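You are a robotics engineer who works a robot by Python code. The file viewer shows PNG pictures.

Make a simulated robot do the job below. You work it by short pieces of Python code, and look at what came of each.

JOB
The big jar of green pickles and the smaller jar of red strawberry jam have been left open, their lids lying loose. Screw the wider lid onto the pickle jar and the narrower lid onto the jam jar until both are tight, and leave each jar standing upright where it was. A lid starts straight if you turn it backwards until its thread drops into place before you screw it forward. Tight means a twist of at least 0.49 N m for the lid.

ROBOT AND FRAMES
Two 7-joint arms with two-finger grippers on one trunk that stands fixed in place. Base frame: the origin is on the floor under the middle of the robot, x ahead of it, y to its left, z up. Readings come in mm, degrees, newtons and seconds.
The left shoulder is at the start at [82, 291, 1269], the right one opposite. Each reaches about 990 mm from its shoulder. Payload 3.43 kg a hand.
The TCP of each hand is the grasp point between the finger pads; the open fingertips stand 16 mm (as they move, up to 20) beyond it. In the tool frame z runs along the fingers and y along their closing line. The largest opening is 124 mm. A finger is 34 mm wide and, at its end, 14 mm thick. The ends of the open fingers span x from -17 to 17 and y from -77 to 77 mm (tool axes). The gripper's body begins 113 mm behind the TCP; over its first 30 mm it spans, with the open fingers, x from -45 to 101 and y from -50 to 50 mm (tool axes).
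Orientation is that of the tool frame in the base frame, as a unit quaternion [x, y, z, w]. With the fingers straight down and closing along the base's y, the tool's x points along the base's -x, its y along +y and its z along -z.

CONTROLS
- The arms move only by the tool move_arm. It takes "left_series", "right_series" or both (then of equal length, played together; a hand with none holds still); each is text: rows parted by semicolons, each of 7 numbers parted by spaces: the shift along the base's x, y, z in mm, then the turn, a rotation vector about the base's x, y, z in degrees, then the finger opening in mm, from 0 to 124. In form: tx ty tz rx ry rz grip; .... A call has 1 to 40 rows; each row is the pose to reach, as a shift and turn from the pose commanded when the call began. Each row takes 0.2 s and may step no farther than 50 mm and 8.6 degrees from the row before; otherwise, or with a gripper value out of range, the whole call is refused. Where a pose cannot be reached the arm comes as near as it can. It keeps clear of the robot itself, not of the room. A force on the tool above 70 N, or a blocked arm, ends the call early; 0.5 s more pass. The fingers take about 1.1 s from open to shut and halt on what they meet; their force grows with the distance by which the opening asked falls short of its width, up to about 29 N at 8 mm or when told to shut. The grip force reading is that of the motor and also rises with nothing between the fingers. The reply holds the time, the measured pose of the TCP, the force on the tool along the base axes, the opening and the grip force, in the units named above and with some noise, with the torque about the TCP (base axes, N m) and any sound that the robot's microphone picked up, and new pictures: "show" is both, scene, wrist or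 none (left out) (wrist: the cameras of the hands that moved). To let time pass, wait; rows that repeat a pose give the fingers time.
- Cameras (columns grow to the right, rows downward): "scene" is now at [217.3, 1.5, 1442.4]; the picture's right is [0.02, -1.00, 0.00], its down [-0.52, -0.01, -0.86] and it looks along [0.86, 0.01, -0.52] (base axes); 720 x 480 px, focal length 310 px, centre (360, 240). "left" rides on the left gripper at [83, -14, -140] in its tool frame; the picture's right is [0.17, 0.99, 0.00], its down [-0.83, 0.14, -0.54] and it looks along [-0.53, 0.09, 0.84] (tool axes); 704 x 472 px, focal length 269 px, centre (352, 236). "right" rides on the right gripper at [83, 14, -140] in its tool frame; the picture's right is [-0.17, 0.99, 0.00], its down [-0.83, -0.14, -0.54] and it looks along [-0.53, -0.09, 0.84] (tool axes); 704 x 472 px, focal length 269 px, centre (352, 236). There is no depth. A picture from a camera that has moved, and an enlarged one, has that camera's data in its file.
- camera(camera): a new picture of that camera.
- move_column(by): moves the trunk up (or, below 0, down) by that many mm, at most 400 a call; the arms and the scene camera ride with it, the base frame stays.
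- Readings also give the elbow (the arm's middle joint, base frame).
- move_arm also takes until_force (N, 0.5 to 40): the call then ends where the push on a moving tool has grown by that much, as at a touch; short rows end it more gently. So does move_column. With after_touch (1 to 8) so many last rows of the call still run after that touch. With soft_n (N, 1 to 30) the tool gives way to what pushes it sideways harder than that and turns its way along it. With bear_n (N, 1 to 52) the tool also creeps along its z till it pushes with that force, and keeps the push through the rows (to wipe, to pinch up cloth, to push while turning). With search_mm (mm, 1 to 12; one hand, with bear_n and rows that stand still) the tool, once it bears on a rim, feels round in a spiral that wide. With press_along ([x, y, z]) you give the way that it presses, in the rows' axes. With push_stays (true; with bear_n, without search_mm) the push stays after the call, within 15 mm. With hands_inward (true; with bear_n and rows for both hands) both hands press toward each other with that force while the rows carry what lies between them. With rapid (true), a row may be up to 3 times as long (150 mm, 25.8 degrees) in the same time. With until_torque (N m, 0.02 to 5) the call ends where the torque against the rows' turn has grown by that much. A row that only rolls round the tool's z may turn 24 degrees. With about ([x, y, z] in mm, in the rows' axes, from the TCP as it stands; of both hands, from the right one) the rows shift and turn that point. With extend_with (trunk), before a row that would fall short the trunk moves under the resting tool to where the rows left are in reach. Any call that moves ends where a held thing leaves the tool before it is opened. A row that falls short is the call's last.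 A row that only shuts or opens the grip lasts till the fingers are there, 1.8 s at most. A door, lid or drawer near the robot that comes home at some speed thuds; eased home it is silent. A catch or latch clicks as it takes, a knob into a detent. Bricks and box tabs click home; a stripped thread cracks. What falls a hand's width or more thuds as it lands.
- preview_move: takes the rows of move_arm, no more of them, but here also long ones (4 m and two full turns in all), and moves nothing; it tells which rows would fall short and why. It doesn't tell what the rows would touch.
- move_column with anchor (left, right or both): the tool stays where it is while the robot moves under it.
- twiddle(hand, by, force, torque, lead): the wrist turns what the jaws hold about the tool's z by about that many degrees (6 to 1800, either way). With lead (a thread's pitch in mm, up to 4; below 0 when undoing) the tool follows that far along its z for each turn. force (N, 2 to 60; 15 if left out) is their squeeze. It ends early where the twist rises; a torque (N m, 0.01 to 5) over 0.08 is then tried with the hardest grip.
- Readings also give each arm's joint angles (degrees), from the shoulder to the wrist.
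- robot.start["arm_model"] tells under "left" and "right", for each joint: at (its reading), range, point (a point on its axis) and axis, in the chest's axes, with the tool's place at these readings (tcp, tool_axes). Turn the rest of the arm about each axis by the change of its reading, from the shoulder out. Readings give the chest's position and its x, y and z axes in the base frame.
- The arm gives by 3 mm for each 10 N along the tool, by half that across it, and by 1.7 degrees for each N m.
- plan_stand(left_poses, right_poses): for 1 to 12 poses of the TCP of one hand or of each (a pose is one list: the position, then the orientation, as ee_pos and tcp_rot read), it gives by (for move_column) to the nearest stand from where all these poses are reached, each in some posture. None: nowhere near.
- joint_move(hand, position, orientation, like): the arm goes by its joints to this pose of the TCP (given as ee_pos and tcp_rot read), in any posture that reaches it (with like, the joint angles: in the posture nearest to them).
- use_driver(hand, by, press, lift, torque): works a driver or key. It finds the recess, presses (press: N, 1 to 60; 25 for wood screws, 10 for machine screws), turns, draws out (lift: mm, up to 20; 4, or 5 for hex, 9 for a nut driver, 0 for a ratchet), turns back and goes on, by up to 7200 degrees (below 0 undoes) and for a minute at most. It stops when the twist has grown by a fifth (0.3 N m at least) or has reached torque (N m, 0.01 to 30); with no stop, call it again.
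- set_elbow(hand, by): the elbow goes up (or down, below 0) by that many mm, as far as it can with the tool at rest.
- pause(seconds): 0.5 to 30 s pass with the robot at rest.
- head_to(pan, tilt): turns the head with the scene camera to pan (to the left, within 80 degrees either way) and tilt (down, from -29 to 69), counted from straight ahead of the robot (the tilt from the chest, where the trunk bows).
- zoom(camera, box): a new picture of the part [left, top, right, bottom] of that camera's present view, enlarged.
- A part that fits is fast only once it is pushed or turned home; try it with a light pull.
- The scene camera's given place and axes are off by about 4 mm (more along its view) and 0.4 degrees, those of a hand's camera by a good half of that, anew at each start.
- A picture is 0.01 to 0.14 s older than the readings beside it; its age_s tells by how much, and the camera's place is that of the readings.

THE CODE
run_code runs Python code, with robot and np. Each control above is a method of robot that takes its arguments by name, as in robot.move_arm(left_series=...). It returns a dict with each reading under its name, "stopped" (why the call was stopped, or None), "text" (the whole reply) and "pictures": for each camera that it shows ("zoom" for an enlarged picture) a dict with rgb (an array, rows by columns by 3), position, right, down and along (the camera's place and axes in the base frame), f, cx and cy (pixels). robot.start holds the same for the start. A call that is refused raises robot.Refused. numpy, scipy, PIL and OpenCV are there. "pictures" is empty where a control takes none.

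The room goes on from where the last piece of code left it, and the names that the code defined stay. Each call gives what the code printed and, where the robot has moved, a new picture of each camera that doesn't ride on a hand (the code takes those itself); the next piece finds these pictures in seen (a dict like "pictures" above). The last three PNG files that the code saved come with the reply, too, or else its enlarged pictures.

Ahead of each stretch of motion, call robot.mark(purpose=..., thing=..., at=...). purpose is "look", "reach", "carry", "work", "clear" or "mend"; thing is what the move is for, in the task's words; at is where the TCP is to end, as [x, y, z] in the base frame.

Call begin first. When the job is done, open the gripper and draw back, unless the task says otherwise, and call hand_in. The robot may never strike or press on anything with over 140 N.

Request:
begin()

```text
The code runs in /workdir/runs/start0.
time_s: 0.0
left_ee_pos: [475.8, 189.8, 1236.6]
left_tcp_rot: [-0.001, 1.0, 0.001, -0.001]
left_force: [0.6, 0.2, 0.3]
left_ft_torque: [0.03, 0.02, 0.0]
left_gripper_width: 123.9
left_grasp_force: 0.1
left_joint angles: [169.6, 26.3, -107.0, 107.9, -83.6, 44.4, 167.2]
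left_elbow: [317.7, 434.3, 1540.0]
right_ee_pos: [551.2, -212.9, 1244.2]
right_tcp_rot: [0.001, 1.0, 0.001, 0.0]
right_force: [-0.4, 0.5, -0.7]
right_ft_torque: [0.02, 0.0, 0.02]
right_gripper_width: 124.1
right_grasp_force: 0.1
right_joint angles: [169.6, 21.0, -118.3, 91.2, -83.6, 45.8, 150.8]
right_elbow: [330.0, -404.2, 1540.4]
trunk travel left (down, up): [-425.0, 166.0]
chest position: [63.7, -0.6, 1278.0]
chest axes: [[0.8718, 0.0, -0.4898], [0.0, 1.0, 0.0], [0.4898, 0.0, 0.8718]]
head pan, tilt: [1.0, 31.1]
at 0 s; pictures: scene
```

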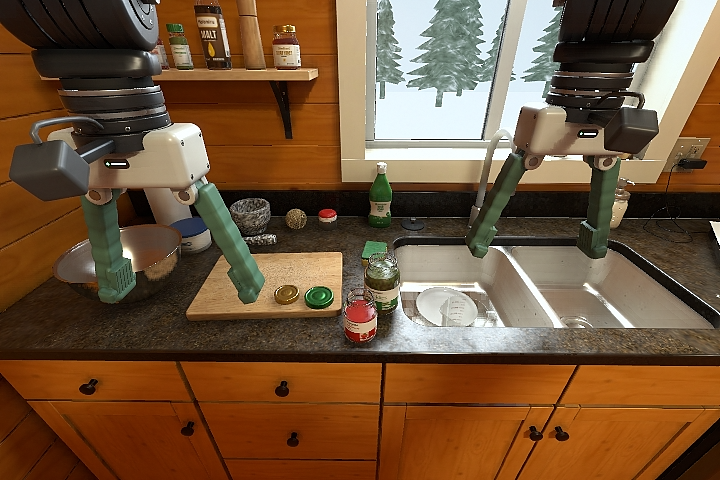

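```python
from PIL import Image
import json
print(robot.start.keys())
print(robot.start['arm_model'])
p=robot.start['pictures']['scene']
print({k:v for k,v in p.items() if k!='rgb'})
z=robot.zoom(camera='scene',box=[260,235,420,355])
zp=z['pictures']['zoom']; print({k:v for k,v in zp.items() if k!='rgb'}, zp['rgb'].shape)
Image.fromarray(zp['rgb']).save('z0.png')
L0=robot.camera(camera='left')['pictures']['left']; R0=robot.camera(camera='right')['pictures']['right']
Image.fromarray(L0['rgb']).save('l0.png');Image.fromarray(R0['rgb']).save('r0.png')
print({k:v for k,v in L0.items() if k!='rgb'});print({k:v for k,v in R0.items() if k!='rgb'})
```

```text
dict_keys(['stopped', 'text', 'time_s', 'left_ee_pos', 'left_tcp_rot', 'left_force', 'left_ft_torque', 'left_gripper_width', 'left_grasp_force', 'left_joint angles', 'left_elbow', 'right_ee_pos', 'right_tcp_rot', 'right_force', 'right_ft_torque', 'right_gripper_width', 'right_grasp_force', 'right_joint angles', 'right_elbow', 'trunk travel left (down, up)', 'chest position', 'chest axes', 'head pan, tilt', 'pictures', 'arm_model'])
{'left': {'at': [169.6, 26.27, -106.99, 107.87, -83.65, 44.39, 167.23], 'range': [[-66.0, 170.0], [-23.0, 147.0], [-147.0, 147.0], [2.0, 144.0], [-84.0, 84.0], [-115.0, 115.0], [-172.0, 172.0]], 'point': [[20.0, 216.1, 0.0], [20.0, 291.0, 0.0], [38.7, 342.1, 101.8], [94.0, 433.8, 351.1], [184.1, 177.1, 402.3], [259.9, 189.5, 379.1], [286.8, 189.5, 331.1]], 'axis': [[0.0, -1.0, 0.0], [-0.9836, 0.0, 0.1806], [-0.1619, -0.4426, -0.882], [0.9173, 0.262, -0.2999], [-0.2658, -0.1581, -0.951], [-0.1932, 0.9752, -0.1081], [-0.489, -0.0002, 0.8723]], 'slides': [False, False, False, False, False, False, False], 'tcp': [379.7, 189.6, 165.4], 'tool_axes': [[-0.8723, -0.0004, -0.489], [-0.0004, 1.0, 0.0], [0.489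, 0.0002, -0.8723]]}, 'right': {'at': [169.6, 21.01, -118.34, 91.18, -83.65, 45.82, 150.8], 'range': [[-66.0, 170.0], [-23.0, 147.0], [-147.0, 147.0], [2.0, 144.0], [-84.0, 84.0], [-115.0, 115.0], [-172.0, 172.0]], 'point': [[20.0, -216.0, 0.0], [20.0, -291.0, 0.0], [39.5, -332.4, 106.0], [101.7, -402.6, 360.5], [250.5, -185.7, 446.7], [321.7, -213.7, 422.5], [348.7, -213.5, 374.5]], 'axis': [[0.0, -1.0, 0.0], [0.9836, 0.0, -0.1806], [0.1686, -0.3586, 0.9182], [-0.8349, 0.4432, 0.3264], [0.1794, -0.3415, 0.9226], [0.4248, 0.8728, 0.2405], [0.4898, 0.0018, -0.8718]], 'slides': [False, False, False, False, False, False, False], 'tcp': [441.7, -213.2, 208.9], 'tool_axes': [[-0.8718, 0.0002, -0.4898], [-0.0007, 1.0, 0.0017], [0.4898, 0.0018, -0.8718]]}}
{'position': array([ 217.3,    1.5, 1442.4]), 'right': array([ 0.0167, -0.9999,  0.    ]), 'down': array([-0.5158, -0.0086, -0.8567]), 'along': array([ 0.8565,  0.0143, -0.5159]), 'f': 309.9, 'cx': 360.0, 'cy': 240.0, 'age_s': 0.036}
{'position': array([ 217.3,    1.5, 1442.4]), 'right': array([ 0.0167, -0.9999,  0.    ]), 'down': array([-0.5158, -0.0086, -0.8567]), 'along': array([ 0.8565,  0.0143, -0.5159]), 'f': 1239.7, 'cx': 440.0, 'cy': 20.0, 'age_s': 0.036} (480, 720, 3)
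{'position': array([ 394.6,  175.5, 1374.8]), 'right': array([-0.1661,  0.9861,  0.002 ]), 'down': array([0.8308, 0.1389, 0.539 ]), 'along': array([ 0.5312,  0.0912, -0.8423]), 'f': 269.4, 'cx': 352.0, 'cy': 236.0, 'age_s': 0.03}
{'position': array([ 468.9, -200.1, 1383.2]), 'right': array([0.1654, 0.9862, 0.0026]), 'down': array([ 0.8306, -0.1407,  0.5389]), 'along': array([ 0.5317, -0.0869, -0.8424]), 'f': 269.4, 'cx': 352.0, 'cy': 236.0, 'age_s': 0.026}
at 0 s; pictures: z0.png, l0.png, r0.png
```

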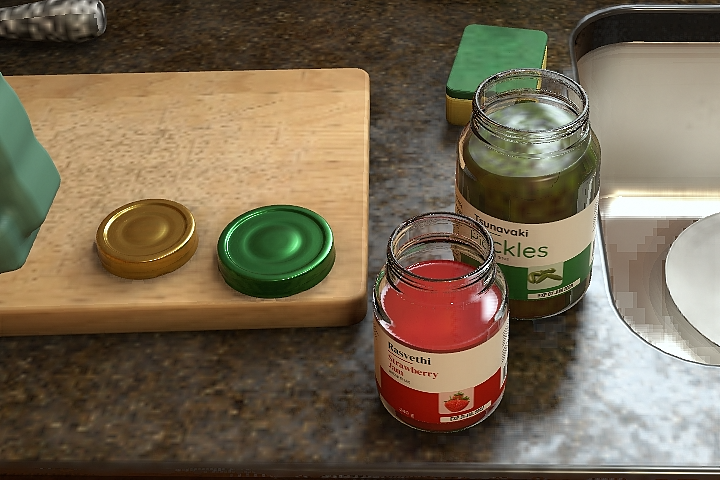

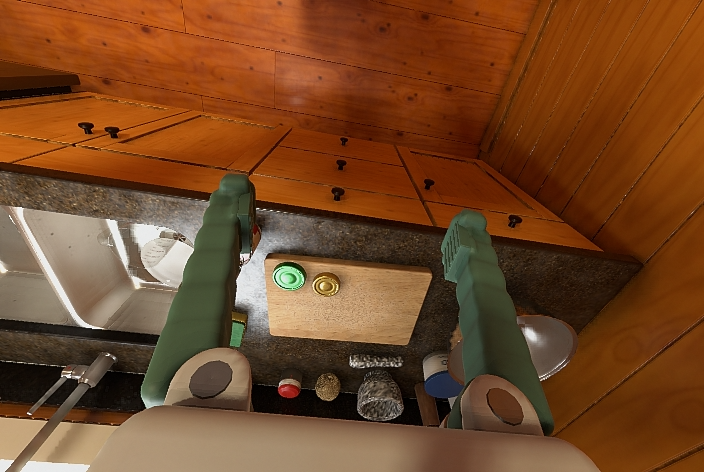

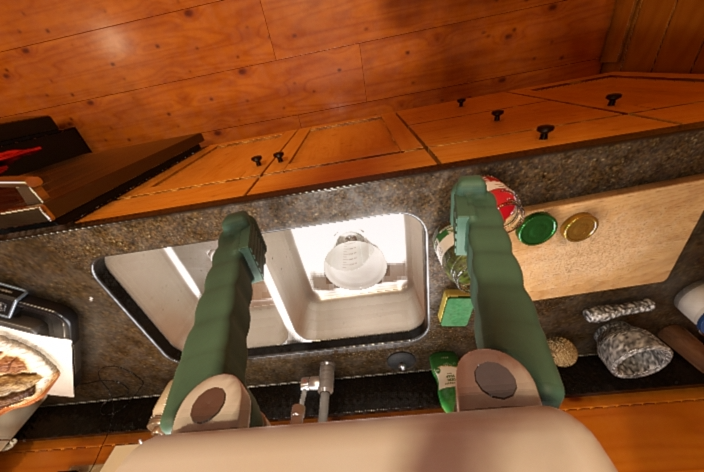

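```python
def Z(cam,box,name=None):
    p=robot.zoom(camera=cam,box=box)['pictures']['zoom']
    if name: Image.fromarray(p['rgb']).save(name)
    return p
def ray(p,u,v):
    d=p['along']+p['right']*(u-p['cx'])/p['f']+p['down']*(v-p['cy'])/p['f']
    return np.array(p['position'],float),d/np.linalg.norm(d)
def tri(*rs):
    A=np.zeros((3,3));b=np.zeros(3)
    for o,d in rs:
        M=np.eye(3)-np.outer(d,d);A+=M;b+=M@o
    x=np.linalg.solve(A,b)
    return x,[np.linalg.norm(np.cross(x-o,d)) for o,d in rs]
def onz(p,u,v,z):
    o,d=ray(p,u,v);return o+d*(z-o[2])/d[2]
def proj(p,X):
    X=np.asarray(X,float)-p['position'];a=X@p['along']
    return np.stack([p['cx']+p['f']*(X@p['right'])/a,p['cy']+p['f']*(X@p['down'])/a],-1)
S_l=Z('scene',[260,265,350,325],'a.png')
L_l=Z('left',[255,245,360,315],'b.png')
R_l=Z('right',[500,190,605,260],'c.png')
S_j=Z('scene',[310,245,430,350])
```

```text
at 0 s; pictures: a.png, b.png, c.png
```

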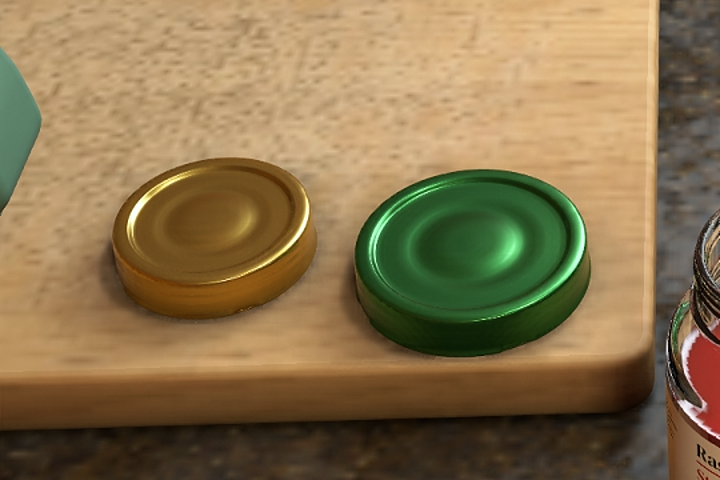

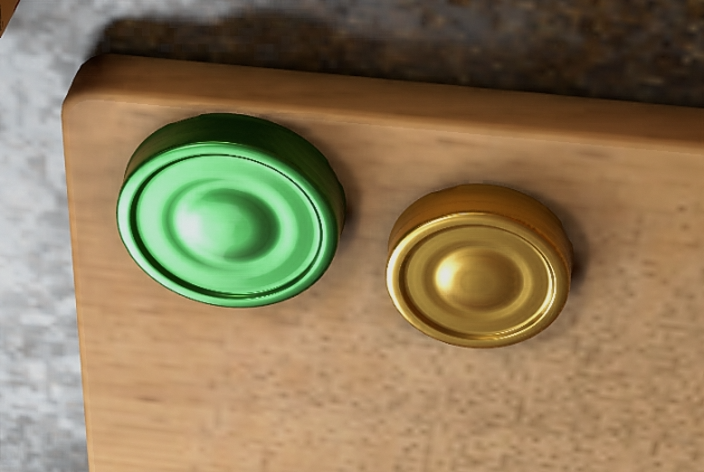

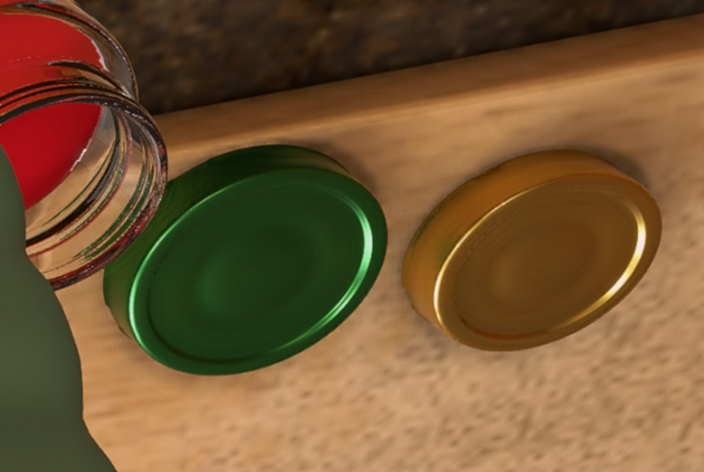

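```python
g,e=tri(ray(S_l,472,245),ray(L_l,227,224),ray(R_l,257,270));print('green',g,e)
y,e=tri(ray(S_l,211,221),ray(L_l,477,280),ray(R_l,548,261));print('gold',y,e)
for nm,c,pts in [('g',g,[(S_l,355,258),(S_l,588,240),(S_l,470,170),(S_l,475,322),(L_l,117,215),(L_l,339,228),(L_l,222,141),(L_l,236,307),(R_l,387,238),(R_l,215,375),(R_l,128,310),(R_l,290,166)]),('y',y,[(S_l,112,235),(S_l,311,208),(S_l,220,157),(S_l,200,286),(L_l,386,275),(L_l,570,283),(L_l,475,212),(L_l,482,348),(R_l,661,228),(R_l,434,295),(R_l,500,351),(R_l,590,174)])]:
    print(nm,[np.round(np.linalg.norm(onz(p,u,v,c[2])-c),1) for p,u,v in pts])
S_j=Z('scene',[320,245,420,350],'a.png')
R_j=Z('right',[420,160,540,300],'b.png')
L_j=Z('left',[190,190,310,310],'c.png')
```

```text
green [792.97885663 109.51047743 940.70281656] [np.float64(3.5190764474797334), np.float64(2.3729347758648363), np.float64(1.4909706818401587)]
gold [803.09798363 190.64139505 941.03065894] [np.float64(4.233044241963976), np.float64(2.8821087858554844), np.float64(1.8038374058527864)]
g [np.float64(36.8), np.float64(34.3), np.float64(30.7), np.float64(38.6), np.float64(36.4), np.float64(33.5), np.float64(31.4), np.float64(38.3), np.float64(35.5), np.float64(38.4), np.float64(34.8), np.float64(32.2)]
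y [np.float64(32.0), np.float64(28.8), np.float64(25.1), np.float64(35.0), np.float64(31.7), np.float64(28.0), np.float64(26.4), np.float64(33.2), np.float64(30.1), np.float64(29.3), np.float64(33.1), np.float64(26.3)]
at 0 s; pictures: a.png, b.png, c.png
```

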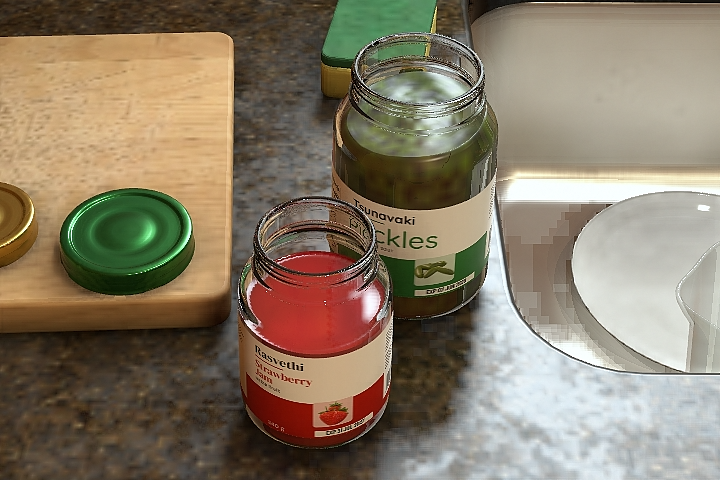

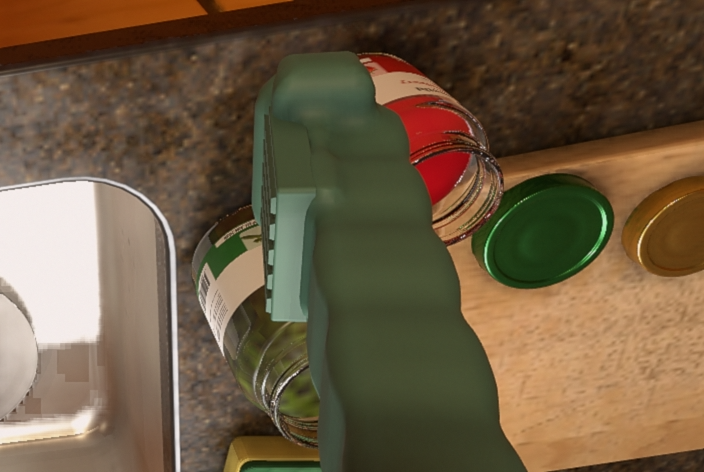

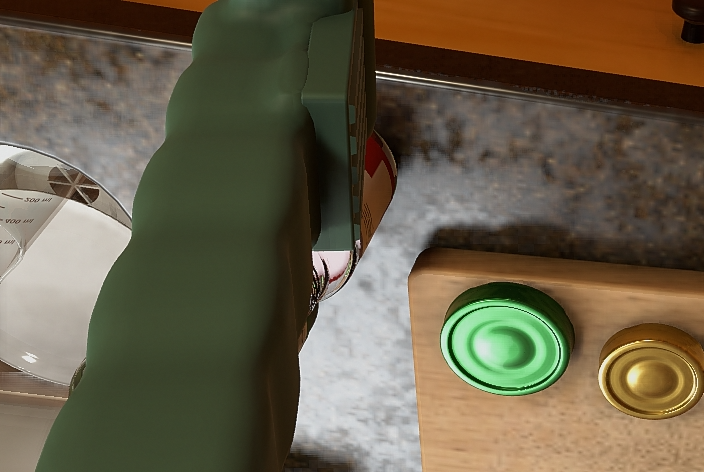

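```python
S_p=Z('scene',[354,246,414,316],'a.png')
S_m=Z('scene',[330,282,390,348],'b.png')
R_m=Z('right',[470,170,540,240],'c.png')
for p in (S_p,S_m,R_m): print(p['f'],p['cx'],p['cy'],p['rgb'].shape)
```

```text
2125.1 195.4 -41.1 (480, 720, 3)
2253.9 360.0 -305.5 (480, 720, 3)
1816.3 -679.7 445.0 (472, 704, 3)
at 0 s; pictures: a.png, b.png, c.png
```

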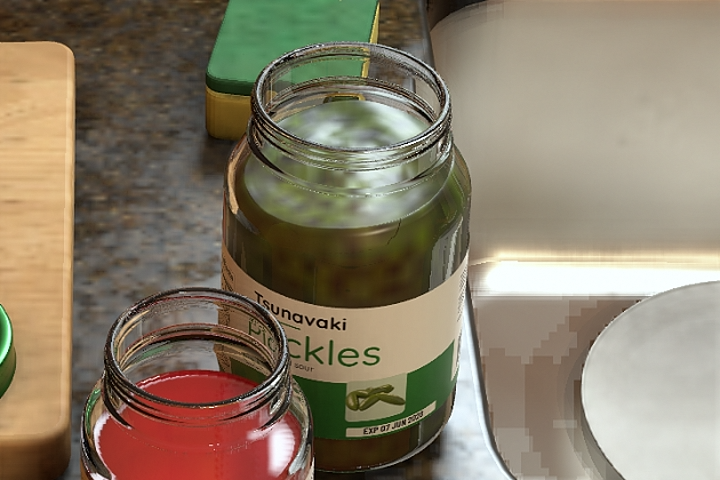

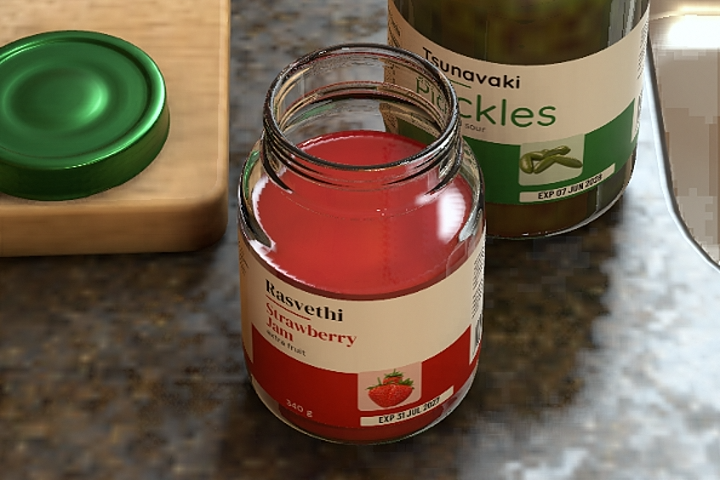

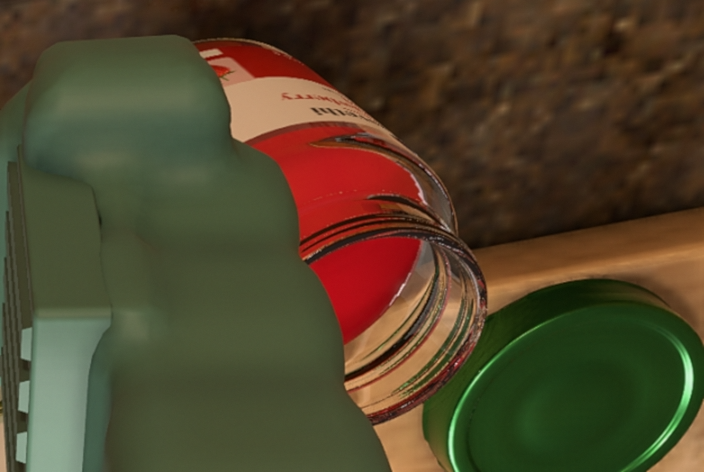

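```python
from scipy.optimize import least_squares
from scipy.spatial.transform import Rotation as Rot
import cv2
def corr(p,c):
    R=Rot.from_rotvec(np.radians(c[3:6])).as_matrix()
    q=dict(p);q['position']=np.array(p['position'])+c[:3]
    for k in('right','down','along'):q[k]=R@p[k]
    return q
def circ(c,r,n=180):
    t=np.linspace(0,2*np.pi,n);return np.stack([c[0]+r*np.cos(t),c[1]+r*np.sin(t),c[2]+0*t],1)
obs=[ # cam id, pic, circle name, pts
('S',S_l,'g',[(355,258),(588,240),(470,170),(475,322),(380,205),(560,195),(560,292),(390,303)]),
('S',S_l,'y',[(112,235),(311,208),(220,157),(200,286),(140,185),(285,173),(285,255),(135,272)]),
('L',L_l,'g',[(117,215),(339,228),(222,141),(236,307),(150,277),(305,287),(300,165),(150,160)]),
('L',L_l,'y',[(386,275),(570,283),(475,212),(482,348),(415,325),(545,327),(540,232),(415,229)]),
('R',R_l,'g',[(387,238),(215,375),(128,310),(290,166),(340,328),(190,208)]),
('R',R_l,'y',[(661,228),(434,295),(500,351),(590,174),(620,302),(490,211)]),
('S',S_l,'gb',[(470,357),(400,341),(550,332)]),
('S',S_l,'yb',[(200,319),(140,304),(280,293)]),
('L',L_l,'gb',[(222,113),(160,130),(300,140)]),
('L',L_l,'yb',[(478,184),(420,200),(540,203)]),
('S',S_m,'m',[(264,115),(275,78),(310,55),(360,44),(410,52),(447,76),(463,110),(362,170),(310,160),(410,162)]),
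('R',R_m,'m',[(487,300),(390,226),(340,239),(478,345),(440,392),(375,424)]),
('S',S_m,'mb',[(360,444),(300,432),(420,433),(255,392),(465,392)]),
('S',S_p,'p',[(251,100),(270,66),(310,47),(350,42),(400,50),(435,70),(451,105),(395,151),(350,156),(300,148)]),
('R',R_j,'p',[(272,410),(285,436),(310,447),(283,380)]),
('S',S_p,'pb',[(350,473),(410,458),(445,425)]),
('R',R_j,'pb',[(193,262),(210,228),(245,207)]),
]
def unpack(x):
    C={'S':x[0:6],'L':x[6:12],'R':x[12:18]}
    gx,gy,gr,yx,yy,yr,zt,zb,mx,my,mz,mr,mR,px,py,pz,pr,pR,zc=x[18:]
    G={'g':([gx,gy,zt],gr),'y':([yx,yy,zt],yr),'gb':([gx,gy,zb],gr),'yb':([yx,yy,zb],yr),'m':([mx,my,mz],mr),'mb':([mx,my,zc+3],mR),'p':([px,py,pz],pr),'pb':([px,py,zc+3],pR)}
    return C,G
def res(x):
    C,G=unpack(x);r=[]
    for cid,p,n,pts in obs:
        q=corr(p,C[cid]);c,rr=G[n]
        for u,v in pts: r.append((np.linalg.norm(onz(q,u,v,c[2])[:2]-c[:2])-rr)/0.7)
    r+=list(x[0:3]/3)+list(x[3:6]/.3)+list(x[6:9]/1.5)+list(x[9:12]/.17)+list(x[12:15]/1.5)+list(x[15:18]/.17)
    return np.array(r)
x0=np.r_[np.zeros(18),793,109,35,803,190,30,941,926,710,10,1010,27,35,790,-45,1050,32,42,905]
s=least_squares(res,x0,loss='soft_l1');C,G=unpack(s.x)
np.set_printoptions(precision=2,suppress=True)
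print(C);
for k,v in G.items():print(k,np.array(v[0]),round(v[1],1))
print(np.sqrt(np.diag(np.linalg.inv(s.jac.T@s.jac)))[18:])
def overlay(p,circs,name):
    im=np.ascontiguousarray(p['rgb'].copy())
    for c,r in circs:
        uv=proj(p,circ(c,r));cv2.polylines(im,[np.round(uv*16).astype(np.int32)],True,(0,255,255),1,cv2.LINE_AA,4)
    Image.fromarray(im).save(name)
overlay(corr(S_j,C['S']),G.values(),'a.png');overlay(corr(R_j,C['R']),G.values(),'b.png');overlay(corr(L_j,C['L']),G.values(),'c.png')
```

```text
{'S': array([ 2.49,  0.66, -1.41,  0.06, -0.27, -0.34]), 'L': array([-0.78, -0.04,  0.24,  0.  ,  0.03,  0.02]), 'R': array([ 0.21, -0.12,  0.08, -0.14,  0.05,  0.03])}
g [794.74 108.24 941.65] 34.8
y [804.93 189.32 941.65] 29.7
gb [794.74 108.24 928.56] 34.8
yb [804.93 189.32 928.56] 29.7
m [ 713.98    7.54 1009.82] 27.5
mb [713.98   7.54 908.93] 35.1
p [ 804.67  -43.32 1039.15] 33.4
pb [804.67 -43.32 908.93] 40.6
[3.75 1.84 0.34 3.82 2.26 0.3  4.25 4.37 2.97 1.58 3.53 0.34 1.01 3.85
 1.59 3.56 0.37 1.06 4.46]
at 0 s; pictures: a.png, b.png, c.png
```

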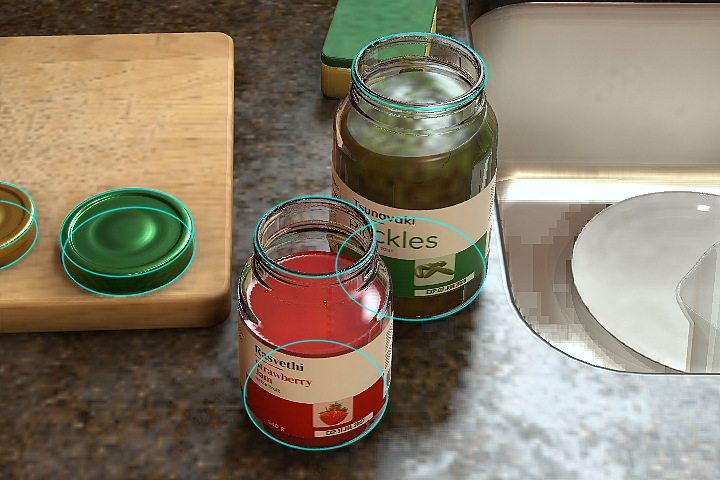

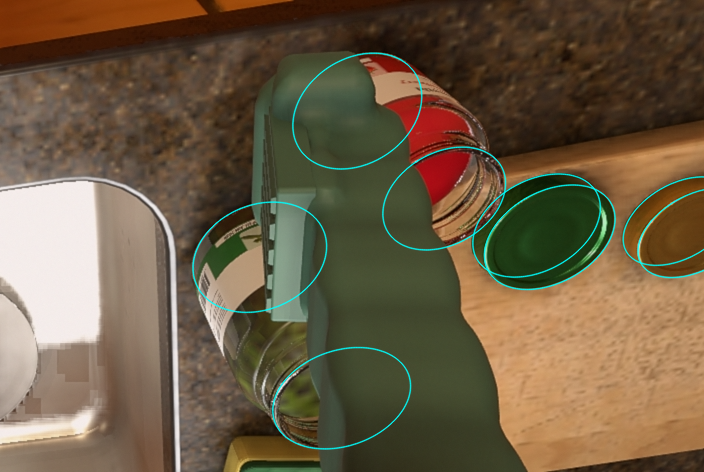

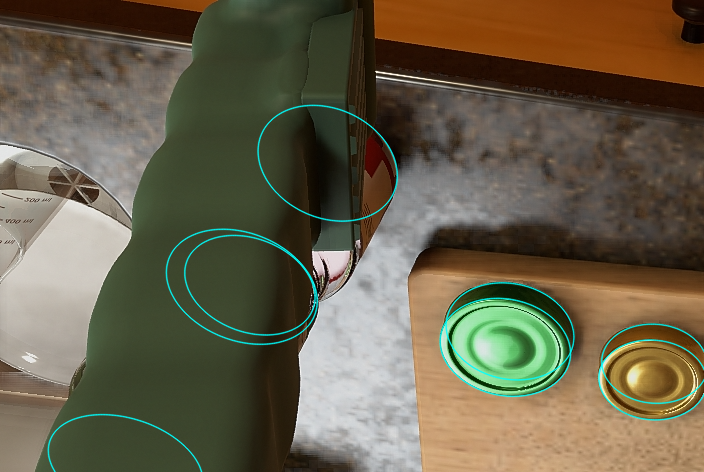

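```python
def Rdown(yaw):  # fingers down; yaw 0 = start orientation (camera toward the robot)
    return Rot.from_euler('z',yaw,degrees=True)*Rot.from_quat([0,1,0,0])
def Rside(head,tilt,up=True): # fingers point along heading (deg from +x), tilted down; camera (tool x) up
    h,t=np.radians([head,tilt]);z=np.array([np.cos(h)*np.cos(t),np.sin(h)*np.cos(t),-np.sin(t)])
    x=np.array([np.cos(h)*np.sin(t),np.sin(h)*np.sin(t),np.cos(t)])*(1 if up else -1)
    return Rot.from_matrix(np.stack([x,np.cross(z,x),z],1))
def P(p,R):return [float(v) for v in list(p)+list(R.as_quat())]
for yaw in(0,-90,180,90):
  for nm,p in [('pick',[805,-43,1060]),('g',[795,108,945]),('y',[805,189,945]),('jam',[714,8,1030])]:
    r=robot.plan_stand(left_poses=[P(p,Rdown(yaw))]);print(yaw,nm,r['text'][:200])
for h in (30,45,60,90):
  for t in (0,20,35):
    r=robot.plan_stand(right_poses=[P([805,-43,970],Rside(h,t)),P([714,8,960],Rside(h,t))]);print(h,t,r['text'][:200])
```

```text
0 pick by: None
0 g by: None
0 y by: -200.0
0 jam by: None
-90 pick by: None
-90 g by: None
-90 y by: -200.0
-90 jam by: None
180 pick by: None
180 g by: None
180 y by: -200.0
180 jam by: None
90 pick by: None
90 g by: None
90 y by: -200.0
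90 jam by: None
30 0 by: -100.0
30 20 by: 0.0
30 35 by: 0.0
45 0 by: -100.0
45 20 by: -100.0
45 35 by: -100.0
60 0 by: -200.0
60 20 by: -200.0
60 35 by: -200.0
90 0 by: -400.0
90 20 by: -300.0
90 35 by: -300.0
at 0 s; pictures: scene
```

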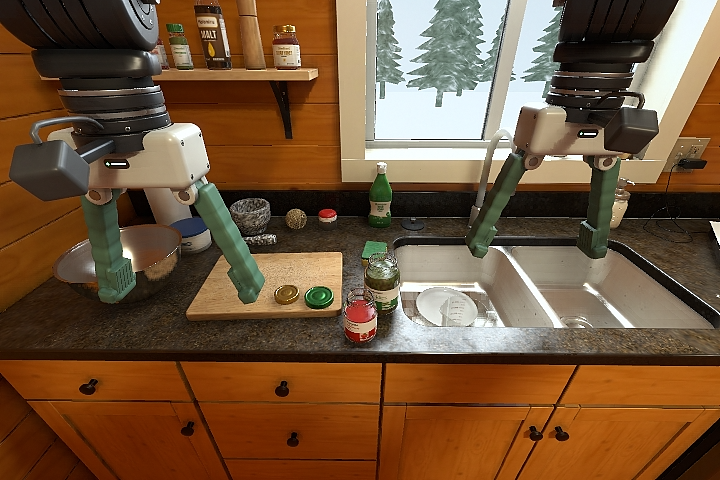

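```python
AM=robot.start['arm_model']
def fk(hand,q,chest=None,full=False):
    m=AM[hand];R=np.eye(3);t=np.zeros(3);pts=[];axs=[]
    for i in range(7):
        a=np.array(m['axis'][i]);a=a/np.linalg.norm(a);p=np.array(m['point'][i])
        pts.append(R@p+t);axs.append(R@a)
        Ri=Rot.from_rotvec(a*np.radians(q[i]-m['at'][i])).as_matrix()
        t=t+R@(p-Ri@p);R=R@Ri
    tcp=R@np.array(m['tcp'])+t;T=R@np.array(m['tool_axes']).T
    cp,cA=chest if chest is not None else CH
    if full:return cp+cA@tcp,cA@T,np.array(pts)@cA.T+cp,np.array(axs)@cA.T
    return cp+cA@tcp,cA@T
def chest_of(r):return np.array(r['chest position']),np.array(r['chest axes']).T
CH=chest_of(robot.start)
for h in('left','right'):
    o=fk(h,robot.start[h+'_joint angles'],full=True);print(o[0],robot.start[h+'_ee_pos']);print(o[1]);print(o[2])
for z in(945,1020,1060):
  for y in(190,108,50,0,-43):
    out=[]
    for x in(620,660,700,740,780,805):
        out.append(robot.plan_stand(left_poses=[P([x,y,z],Rdown(0))])['by'])
    print(z,y,out)
print(robot.preview_move(left_series='319 -82 -290 0 0 0 100')['text'])
print(robot.preview_move(left_series='329 -233 -180 0 0 0 100')['text'])
print(robot.preview_move(left_series='238 -182 -210 0 0 0 100')['text'])
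```

```text
[ 475.65  188.99 1236.11] [475.8, 189.8, 1236.6]
[[-1.  0. -0.]
 [ 0.  1. -0.]
 [ 0. -0. -1.]]
[[  81.14  215.5  1268.2 ]
 [  81.14  290.4  1268.2 ]
 [ 147.28  341.55 1347.77]
 [ 317.57  433.39 1537.99]
 [ 421.22  176.7  1538.46]
 [ 475.94  189.04 1481.1 ]
 [ 475.87  189.   1426.07]]
[ 551.14 -213.36 1243.84] [551.2, -212.9, 1244.2]
[[-1. -0.  0.]
 [-0.  1.  0.]
 [-0.  0. -1.]]
[[  81.14 -216.6  1268.2 ]
 [  81.14 -291.6  1268.2 ]
 [ 150.06 -332.98 1351.07]
 [ 328.93 -403.13 1542.5 ]
 [ 500.69 -186.08 1544.8 ]
 [ 550.98 -213.97 1488.83]
 [ 551.04 -213.75 1433.76]]
945 190 [0.0, 0.0, -200.0, -200.0, None, -200.0]
945 108 [0.0, -100.0, -200.0, 0.0, -200.0, None]
945 50 [0.0, -200.0, 0.0, 0.0, None, None]
945 0 [-100.0, 100.0, 0.0, None, None, None]
945 -43 [None, None, None, None, None, None]
1020 190 [0.0, 0.0, -100.0, -100.0, -100.0, None]
1020 108 [0.0, -100.0, -100.0, None, None, None]
1020 50 [0.0, -100.0, 100.0, 0.0, None, None]
1020 0 [-100.0, 100.0, None, None, None, None]
1020 -43 [None, None, None, None, None, None]
1060 190 [0.0, 0.0, 0.0, 0.0, -100.0, None]
1060 108 [0.0, 0.0, 0.0, None, None, None]
1060 50 [0.0, 0.0, 100.0, None, None, None]
1060 0 [0.0, 100.0, None, None, None, None]
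1060 -43 [None, None, None, None, None, None]
left hand would fall short: row 1 (row 1: the arm would meet the robot's body; short by 108.0 mm and 0.0 degrees; another posture of the arm reaches the last pose; with extend_with the robot looks for a place from which the rows are in reach)
left hand would fall short: row 1 (row 1: the arm would meet the robot's body; short by 215.0 mm and 0.0 degrees; no clear posture reaches the last pose from here; it does with the tool turned by [-21.0, -21.0, 0.0] degrees about the base axes; with extend_with the robot looks for a place from which the rows are in reach)
left hand would fall short: row 1 (row 1: the arm would meet the robot's body; short by 99.0 mm and 0.0 degrees; the last pose is in reach with the trunk moved by 50.0 mm; with extend_with the robot looks for a place from which the rows are in reach)
at 0 s; pictures: scene
```

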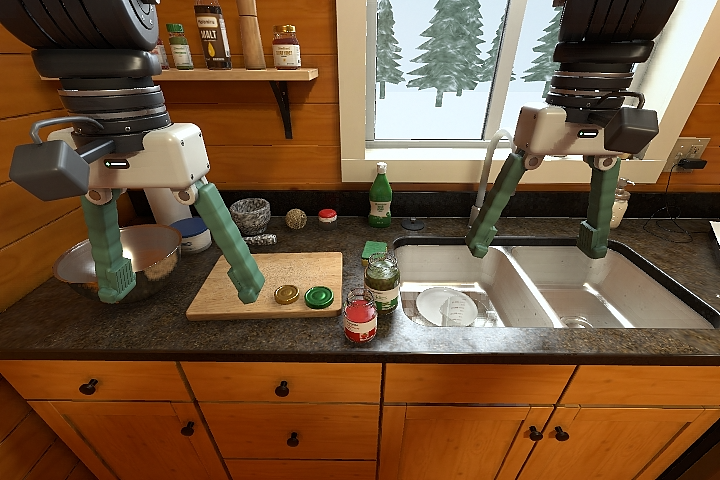

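```python
import time
def ik(hand,p,R,q0,chest=None,w=0.0,qref=None,marg=0):
    rg=np.array(AM[hand]['range'],float);Rm=R.as_matrix()
    qref=np.array(q0 if qref is None else qref,float)
    def f(q):
        a,T=fk(hand,q,chest)
        return np.r_[a-p,np.degrees(Rot.from_matrix(T@Rm.T).as_rotvec())*4,w*(q-qref)]
    s=least_squares(f,np.clip(q0,rg[:,0]+marg+.01,rg[:,1]-marg-.01),bounds=(rg[:,0]+marg,rg[:,1]-marg),max_nfev=60)
    return s.x,np.linalg.norm(s.fun[:3]),np.linalg.norm(s.fun[3:6])/4
rng=np.random.default_rng(0)
def iks(hand,p,R,chest=None,n=8):
    rg=np.array(AM[hand]['range'],float);out=[]
    for i in range(n):
        q0=np.array([rng.uniform(60,165),rng.uniform(-10,60),rng.uniform(-140,140),rng.uniform(20,90),rng.uniform(-80,80),rng.uniform(-100,100),rng.uniform(-150,150)])
        out.append(ik(hand,np.array(p,float),R,q0,chest))
    out.sort(key=lambda o:o[1]+4*o[2]);return out
t=time.time()
for p in([795,108,940],[805,189,940],[714,8,1015]):
    print(p)
    for q,e,a in iks('left',p,Rdown(0)):print('  ',q.round(0),round(e,1),round(a,1),fk('left',q,full=True)[2][3].round(0))
print(time.time()-t)
# envelope of forward reach
for z in (1400,1300,1200,1100,1000,900,800):
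    lo,hi=900,1400;by=None
    for i in range(7):
        m=(lo+hi)/2;b=robot.plan_stand(left_poses=[P([m,291,z],Rside(0,0))])['by']
        if b is None:hi=m
        else:lo=m;by=b
    print(z,lo,by)
print(time.time()-t)
```

```text
[795, 108, 940]
   [ 125.  -13. -147.   24.  -56.   52.  144.] 14.4 5.1 [ 453.  188. 1276.]
   [ 124.  -15.  147.   21.   60.   51. -111.] 15.0 5.5 [ 458.  206. 1269.]
   [ 124.  -15.  147.   21.   60.   51. -111.] 15.0 5.5 [ 458.  206. 1269.]
   [ 139.   -4. -147.   63.  -32.   32. -172.] 44.8 20.9 [ 450.  249. 1375.]
   [ 139.   -4. -147.   63.  -32.   32. -172.] 44.8 20.9 [ 450.  249. 1375.]
   [113. -23. 147.   2. -84. 115. 118.] 115.9 11.5 [ 437.  156. 1203.]
   [113. -23. 147.   2. -84. 115. 118.] 115.9 11.5 [ 437.  156. 1203.]
   [ 114.   -4. -147.    2.   84.  115.  -90.] 116.5 13.2 [ 459.  243. 1203.]
[805, 189, 940]
   [101.  -9.  -4.  24.  13. -96.  -4.] 0.0 0.0 [ 452.  230. 1181.]
   [111. -10.   0.   4.  24. -85. -13.] 0.0 0.0 [ 460.  221. 1245.]
   [101.  -7.  -1.  24. -11. -96.  18.] 0.0 0.0 [ 454.  245. 1179.]
   [ 125.   -7. -147.   24.  -58.   52.  136.] 12.6 4.5 [ 462.  228. 1276.]
   [ 124.   -9.  147.   22.   60.   51. -118.] 13.0 4.7 [ 465.  248. 1272.]
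   [ 113.    2. -147.    2.   84.  115.  -96.] 111.1 12.9 [ 462.  285. 1202.]
   [ 113.    2. -147.    2.   84.  115.  -96.] 111.1 12.9 [ 462.  285. 1202.]
   [142. -18. 147.  78.  42.  12. 172.] 82.4 40.3 [ 434.  191. 1390.]
[714, 8, 1015]
   [117. -18.   2.   3. -70. -93.  88.] 0.0 0.0 [ 449.  173. 1284.]
   [ 135.  -22. -147.   32.  -61.   60.  153.] 0.0 0.0 [ 425.  130. 1338.]
   [ 102.  -23.  -28.   31.   57. -115.  -24.] 4.8 0.3 [ 422.  126. 1191.]
   [  93.  -22.  -11.   50.    0. -115.   24.] 6.0 0.0 [ 413.  142. 1137.]
   [130. -23. 147.  18.  79.  53. -86.] 4.4 1.7 [ 441.  156. 1306.]
   [ 117.  -14. -147.    2.   84.  115.  -80.] 48.3 10.6 [ 448.  177. 1229.]
   [150. -23. 147.  95.  66.  -5. 172.] 126.2 49.6 [ 406.  156. 1427.]
   [150. -23. 147.  95.  66.  -5. 172.] 126.2 49.6 [ 406.  156. 1427.]
0.8437149524688721
1400 1017.1875 0.0
1300 1036.71875 -100.0
1200 1060.15625 -300.0
1100 1087.5 -300.0
1000 1114.84375 -400.0
900 1126.5625 -400.0
800 1122.65625 -400.0
6.10467267036438
at 0 s; pictures: scene
```

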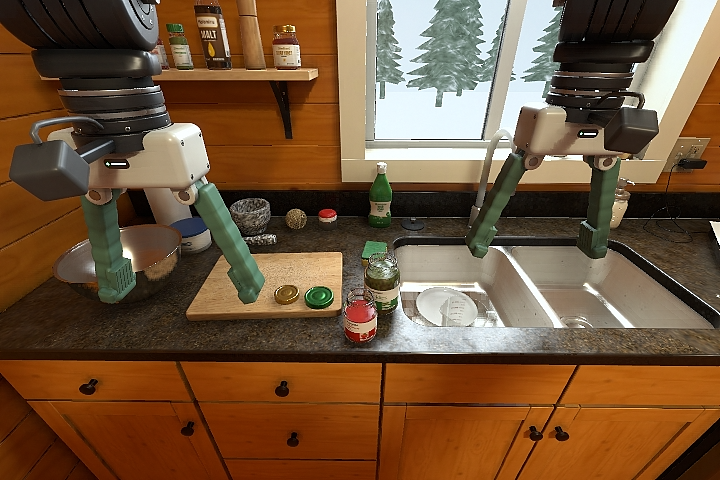

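```python
st=robot.start
def row_to(hand,p,R,g,cur=None):
    cur=cur or st
    p0=np.array(cur[hand+'_ee_pos']);R0=Rot.from_quat(cur[hand+'_tcp_rot'])
    return ' '.join('%.2f'%v for v in np.r_[np.array(p)-p0,np.degrees((R*R0.inv()).as_rotvec()),g])
r=robot.preview_move(left_series=row_to('left',[795,108,940],Rdown(0),100));print({k:v for k,v in r.items() if k!='pictures'})
import re
def short(t):
    m=re.search(r'row 1: (.*?); short by ([\d.]+) mm and ([\d.]+) degrees;? ?(.*?)(; with extend|\)|$)',t)
    return (m.group(1)[-18:],m.group(2),m.group(4)) if m else t
for p in ([795,108,940],[795,108,990],[805,189,940],[805,189,990],[714,8,1015],[714,8,1050],[700,60,1080],[700,100,1080],[700,140,1080],[720,110,1100],[650,60,1080],[650,100,1080],[600,60,1080]):
    print(p,short(robot.preview_move(left_series=row_to('left',p,Rdown(0),100))['text']))
```

```text
{'stopped': None, 'text': "left hand would fall short: row 1 (row 1: the arm would meet the robot's body; short by 108.0 mm and 0.0 degrees; another posture of the arm reaches the last pose; with extend_with the robot looks for a place from which the rows are in reach)", 'left hand would fall short': "row 1 (row 1: the arm would meet the robot's body; short by 108.0 mm and 0.0 degrees; another posture of the arm reaches the last pose; with extend_with the robot looks for a place from which the rows are in reach)"}
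[795, 108, 940] ("t the robot's body", '108.0', 'another posture of the arm reaches the last pose')
[795, 108, 990] ("t the robot's body", '107.0', 'another posture of the arm reaches the last pose')
[805, 189, 940] ('s at the shoulder)', '53.0', 'another posture of the arm reaches the last pose')
[805, 189, 990] ('s at the shoulder)', '55.0', 'another posture of the arm reaches the last pose')
[714, 8, 1015] ("t the robot's body", '98.0', 'the last pose is in reach with the trunk moved by 50.0 mm')
[714, 8, 1050] ("t the robot's body", '97.0', 'the last pose is in reach with the trunk moved by 50.0 mm')
[700, 60, 1080] ("t the robot's body", '44.0', 'the last pose is in reach with the trunk moved by 100.0 mm')
[700, 100, 1080] ("t the robot's body", '12.0', 'the last pose is in reach with the trunk moved by 100.0 mm')
[700, 140, 1080] every row is in reach
[720, 110, 1100] ("t the robot's body", '33.0', 'the last pose is in reach with the trunk moved by 100.0 mm')
[650, 60, 1080] every row is in reach
[650, 100, 1080] every row is in reach
[600, 60, 1080] every row is in reach
at 0 s; pictures: scene
```

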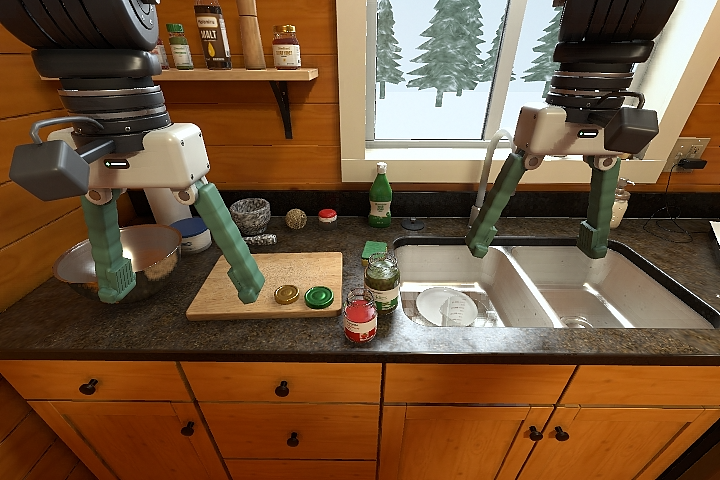

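```python
def best(hand,p,R,q0s,chest=None):
    # solution with the largest margin to the joint limits (joint 7 left out)
    rg=np.array(AM[hand]['range'],float);Rm=R.as_matrix();b=None
    for q0 in q0s:
        def f(q):
            a,T=fk(hand,q,chest);m=np.minimum(q-rg[:,0],rg[:,1]-q)[:6]
            return np.r_[(a-p)*3,np.degrees(Rot.from_matrix(T@Rm.T).as_rotvec())*12,3*np.exp(-m/8)]
        lo=rg[:,0].copy();hi=rg[:,1].copy();lo[6]=-400;hi[6]=400
        s=least_squares(f,np.clip(q0,lo+.1,hi-.1),bounds=(lo,hi),max_nfev=80)
        if b is None or s.cost<b.cost:b=s
    return b.x,np.linalg.norm(b.fun[:3])/3,np.linalg.norm(b.fun[3:6])/12
qB=np.array([101,-9,-4,24,13,-96,-4.])
for z in(940,1020,1060,1100):
  for x,y in[(795,108),(805,189),(760,110),(720,110),(700,110),(740,50),(714,8),(700,60)]:
    q,e,a=best('left',np.array([x,y,z]),Rdown(0),[qB,qB+[0,10,-40,10,-30,0,0]])
    print((x,y,z),q.round(0),round(e,1),round(a,1),'|',short(robot.preview_move(left_series=row_to('left',[x,y,z],Rdown(0),100))['text'])[-1][:70])
```

```text
(795, 108, 940) [105. -13.  -3.  16.  -5. -92.  19.] 0.0 0.0 | another posture of the arm reaches the last pose
(805, 189, 940) [102.  -6.  -0.  22. -17. -95.  23.] 0.0 0.0 | another posture of the arm reaches the last pose
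(760, 110, 940) [ 100.  -11.    5.   24.  -54. -100.   63.] 0.0 0.0 | another posture of the arm reaches the last pose
(720, 110, 940) [  82.  -12.  -11.   61.    3. -115.   13.] 0.0 0.0 | h
(700, 110, 940) [  79.  -12.  -11.   66.    0. -115.   16.] 13.4 1.4 | h
(740, 50, 940) [104. -15.   0.  18. -59. -95.  73.] 0.0 0.0 | another posture of the arm reaches the last pose
(714, 8, 940) [104. -18.  -1.  16. -67. -94.  84.] 0.0 0.0 | another posture of the arm reaches the last pose
(700, 60, 940) [  80.  -16.  -13.   62.    0. -115.   20.] 2.2 0.2 | another posture of the arm reaches the last pose
(795, 108, 1020) [ 110.  -13.    1.   18.  -20. -100.   32.] 0.0 0.0 | another posture of the arm reaches the last pose
(805, 189, 1020) [ 110.   -6.    5.   19.  -31. -101.   35.] 0.0 0.0 | another posture of the arm reaches the last pose
(760, 110, 1020) [ 112.  -10.   10.   14.  -63. -103.   71.] 0.0 0.0 | another posture of the arm reaches the last pose
(720, 110, 1020) [ 117.   -9.    9.    2.  -84. -100.   93.] 4.7 1.3 | the last pose is in reach with the trunk moved by 100.0 mm
(700, 110, 1020) [ 116.  -10.   19.    2.  -84. -110.   94.] 13.7 3.7 | h
(740, 50, 1020) [ 112.  -15.   10.   13.  -64. -103.   78.] 0.0 0.0 | another posture of the arm reaches the last pose
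(714, 8, 1020) [ 113.  -19.   10.   10.  -71. -103.   88.] 0.0 0.0 | the last pose is in reach with the trunk moved by 50.0 mm
(700, 60, 1020) [ 117.  -14.   11.    2.  -84. -102.   98.] 6.4 1.7 | the last pose is in reach with the trunk moved by 100.0 mm
(795, 108, 1060) [ 114.  -13.    3.   16.  -19. -102.   31.] 0.0 0.0 | another posture of the arm reaches the last pose
(805, 189, 1060) [ 114.   -6.    6.   16.  -30. -103.   35.] 0.0 0.0 | another posture of the arm reaches the last pose
(760, 110, 1060) [ 116.  -10.   14.   11.  -63. -106.   71.] 0.0 0.0 | another posture of the arm reaches the last pose
(720, 110, 1060) [ 119.  -22.  -25.    2.   84. -115.  -62.] 4.3 1.1 | the last pose is in reach with the trunk moved by 100.0 mm
(700, 110, 1060) [ 118.  -22.  -25.    2.   84. -115.  -62.] 22.1 1.6 | h
(740, 50, 1060) [ 116.  -15.   13.   10.  -63. -106.   77.] 0.0 0.0 | another posture of the arm reaches the last pose
(714, 8, 1060) [ 117.  -19.   15.    8.  -70. -107.   88.] 0.0 0.0 | the last pose is in reach with the trunk moved by 50.0 mm
(700, 60, 1060) [ 119.  -15.   25.    2.  -84. -115.   98.] 7.3 1.3 | the last pose is in reach with the trunk moved by 100.0 mm
(795, 108, 1100) [ 118.  -13.    2.   15.  -11. -104.   24.] 0.0 0.0 | another posture of the arm reaches the last pose
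(805, 189, 1100) [ 118.   -6.    6.   15.  -26. -105.   31.] 0.0 0.0 | another posture of the arm reaches the last pose
(760, 110, 1100) [ 120.  -11.   16.    9.  -60. -109.   69.] 0.0 0.0 | another posture of the arm reaches the last pose
(720, 110, 1100) [ 122.  -21.  -23.    2.   77. -115.  -56.] 12.1 0.7 | the last pose is in reach with the trunk moved by 100.0 mm
(700, 110, 1100) [ 122.  -22.  -23.    2.   75. -115.  -54.] 30.0 1.8 | the last pose is in reach with the trunk moved by 100.0 mm
(740, 50, 1100) [ 121.  -16.   16.    8.  -61. -108.   75.] 0.0 0.0 | another posture of the arm reaches the last pose
(714, 8, 1100) [ 122.  -19.   19.    6.  -67. -110.   86.] 0.0 0.0 | the last pose is in reach with the trunk moved by 100.0 mm
(700, 60, 1100) [ 122.  -15.   25.    2.  -77. -115.   92.] 15.4 0.9 | the last pose is in reach with the trunk moved by 100.0 mm
at 0 s; pictures: scene
```

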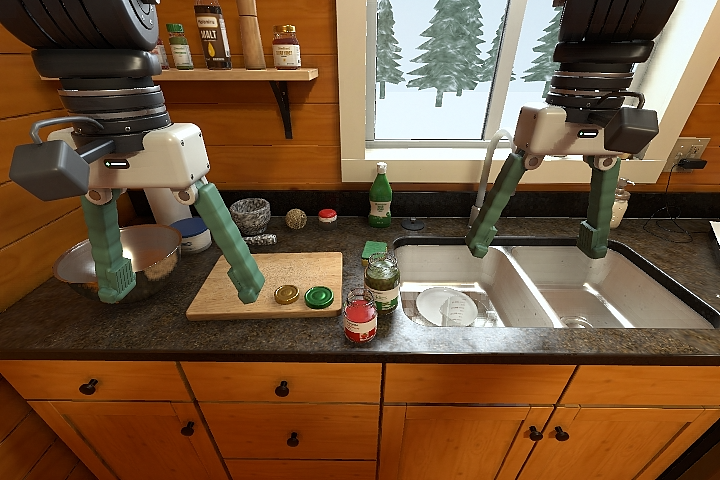

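```python
def rand_q(n):return [np.array([rng.uniform(40,165),rng.uniform(-10,60),rng.uniform(-140,140),rng.uniform(20,110),rng.uniform(-80,80),rng.uniform(-100,100),rng.uniform(-150,150)]) for i in range(n)]
for nm,p in(('pick',[805,-43,975]),('jam',[714,8,955]),('W',[770,70,1020])):
  for h in(20,35,50,65,80):
    for t in(10,25):
        q,e,a=best('right',np.array(p),Rside(h,t),rand_q(6))
        s1=short(robot.preview_move(right_series=row_to('right',p,Rside(h,t,False),100))['text'])
        print(nm,h,t,q.round(0),round(e,1),round(a,1),fk('right',q,full=True)[2][3].round(0),'|',s1 if isinstance(s1,str) else s1[-1][:60])
Sc=corr(robot.start['pictures']['scene'],C['S'])
print('edge',[onz(Sc,u,v,906).round(0) for u,v in[(200,349),(360,351),(550,353)]])
Sj=corr(S_j,C['S'])
print('sink',[onz(Sj,u,v,906).round(0) for u,v in[(465,30),(497,290),(530,345),(600,372)]])
print('board',[onz(Sj,u,v,928).round(0) for u,v in[(232,300),(232,40),(50,305)]])
print('sponge',[onz(Sj,u,v,906).round(0) for u,v in[(322,95)]],[onz(Sj,u,v,935).round(0) for u,v in[(322,62),(437,10)]])
overlay(corr(S_p,C['S']),[([804.7,-43.3,z],42.5) for z in(915,945,975,1005)]+[([804.7,-43.3,z],32) for z in(1039,1020)],'a.png')
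overlay(corr(S_m,C['S']),[([714,7.5,z],36) for z in(915,945,975)]+[([714,7.5,z],27) for z in(1010,995)],'b.png')
```

```text
pick 20 10 [ 83.  23. -80.  86.  22. -37. 237.] 0.0 0.0 [ 379. -414. 1055.] | every row is in reach
pick 20 25 [106.  24. -98.  88. -10. -44. -82.] 0.0 0.0 [ 434. -419. 1179.] | every row is in reach
pick 35 10 [  77.   26.  -64.   84.    1.  -17. -126.] 0.0 0.0 [ 357. -434. 1038.] | every row is in reach
pick 35 25 [  96.   28.  -81.   85.  -15.  -25. -101.] 0.0 0.0 [ 408. -447. 1133.] | every row is in reach
pick 50 10 [  91.   30.  -83.   75.    1.    4. -113.] 0.0 0.0 [ 391. -456. 1106.] | every row is in reach
pick 50 25 [100.  29. -84.  77. -18.  -3. 254.] 0.0 0.0 [ 413. -452. 1154.] | every row is in reach
pick 65 10 [  95.   26.  -84.   61.   -6.   29. -114.] 0.0 0.0 [ 410. -434. 1125.] | every row is in reach
pick 65 25 [ 100.   25.  -78.   62.  -30.   19. -120.] 0.0 0.0 [ 424. -427. 1155.] | every row is in reach
pick 80 10 [ 101.   15.  -96.   34.   -0.   59. -109.] 0.0 0.0 [ 440. -362. 1145.] | every row is in reach
pick 80 25 [ 109.   16. -100.   41.  -20.   49. -117.] 0.0 0.0 [ 452. -370. 1197.] | every row is in reach
jam 20 10 [  85.   20.  -98.   96.   43.  -48. -130.] 0.0 0.0 [ 388. -393. 1056.] | every row is in reach
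jam 20 25 [  91.   22.  -88.  100.    1.  -60. -101.] 0.0 0.0 [ 406. -409. 1095.] | every row is in reach
jam 35 10 [  85.   28.  -92.   97.   23.  -30. -121.] 0.0 0.0 [ 375. -444. 1069.] | every row is in reach
jam 35 25 [ 73.  23. -59.  99. -16. -42. 238.] 0.0 0.0 [ 345. -417. 1016.] | every row is in reach
jam 50 10 [ 57.  16. -33.  91. -28. -14. 212.] 0.0 0.0 [ 279. -380.  949.] | every row is in reach
jam 50 25 [  87.   30.  -73.   94.  -20.  -20. -112.] 0.0 0.0 [ 380. -457. 1088.] | every row is in reach
jam 65 10 [ 101.   30. -107.   81.   15.   12. -105.] 0.0 0.0 [ 408. -458. 1149.] | every row is in reach
jam 65 25 [ 97.  31. -83.  85. -21.   3. 247.] 0.0 0.0 [ 403. -460. 1137.] | every row is in reach
jam 80 10 [  83.   21.  -56.   62.  -42.   29. -144.] 0.0 0.0 [ 390. -406. 1066.] | every row is in reach
jam 80 25 [ 108.   26. -101.   72.  -14.   28. -111.] 0.0 0.0 [ 432. -433. 1189.] | every row is in reach
W 20 10 [ 108.   11. -111.   87.   21.  -57.  -94.] 0.0 0.0 [ 455. -333. 1180.] | every row is in reach
W 20 25 [101.  12. -84.  87. -20. -57. -85.] 0.0 0.0 [ 446. -338. 1152.] | every row is in reach
W 35 10 [  90.   19.  -83.   88.   10.  -32. -116.] 0.0 0.0 [ 410. -384. 1088.] | every row is in reach
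W 35 25 [104.  18. -87.  88. -18. -37. -90.] 0.0 0.0 [ 444. -377. 1168.] | every row is in reach
W 50 10 [ 93.  22. -81.  83.  -1. -11. 247.] 0.0 0.0 [ 413. -405. 1107.] | every row is in reach
W 50 25 [100.  20. -79.  82. -23. -17. 257.] 0.0 0.0 [ 435. -393. 1153.] | every row is in reach
W 65 10 [  98.   21.  -85.   71.   -5.   13. -111.] 0.0 0.0 [ 427. -401. 1136.] | every row is in reach
W 65 25 [ 101.   18.  -75.   71.  -31.    4. -114.] 0.0 0.0 [ 439. -383. 1158.] | every row is in reach
W 80 10 [ 103.   15.  -90.   53.   -9.   39. -112.] 0.0 0.0 [ 445. -360. 1160.] | every row is in reach
W 80 25 [ 111.   14.  -94.   55.  -24.   33. -112.] 0.0 0.0 [ 458. -351. 1212.] | every row is in reach
edge [array([663., 347., 906.]), array([661.,   7., 906.]), array([ 660., -390.,  906.])]
sink [array([1047.,  -93.,  906.]), array([790., -90., 906.]), array([ 749., -102.,  906.]), array([ 731., -135.,  906.])]
board [array([758.,  51., 928.]), array([999.,  65., 928.]), array([753., 143., 928.])]
sponge [array([969.,   6., 906.])] [array([964.,   6., 935.]), array([1027.,  -71.,  935.])]
at 0 s; pictures: scene, a.png, b.png
```

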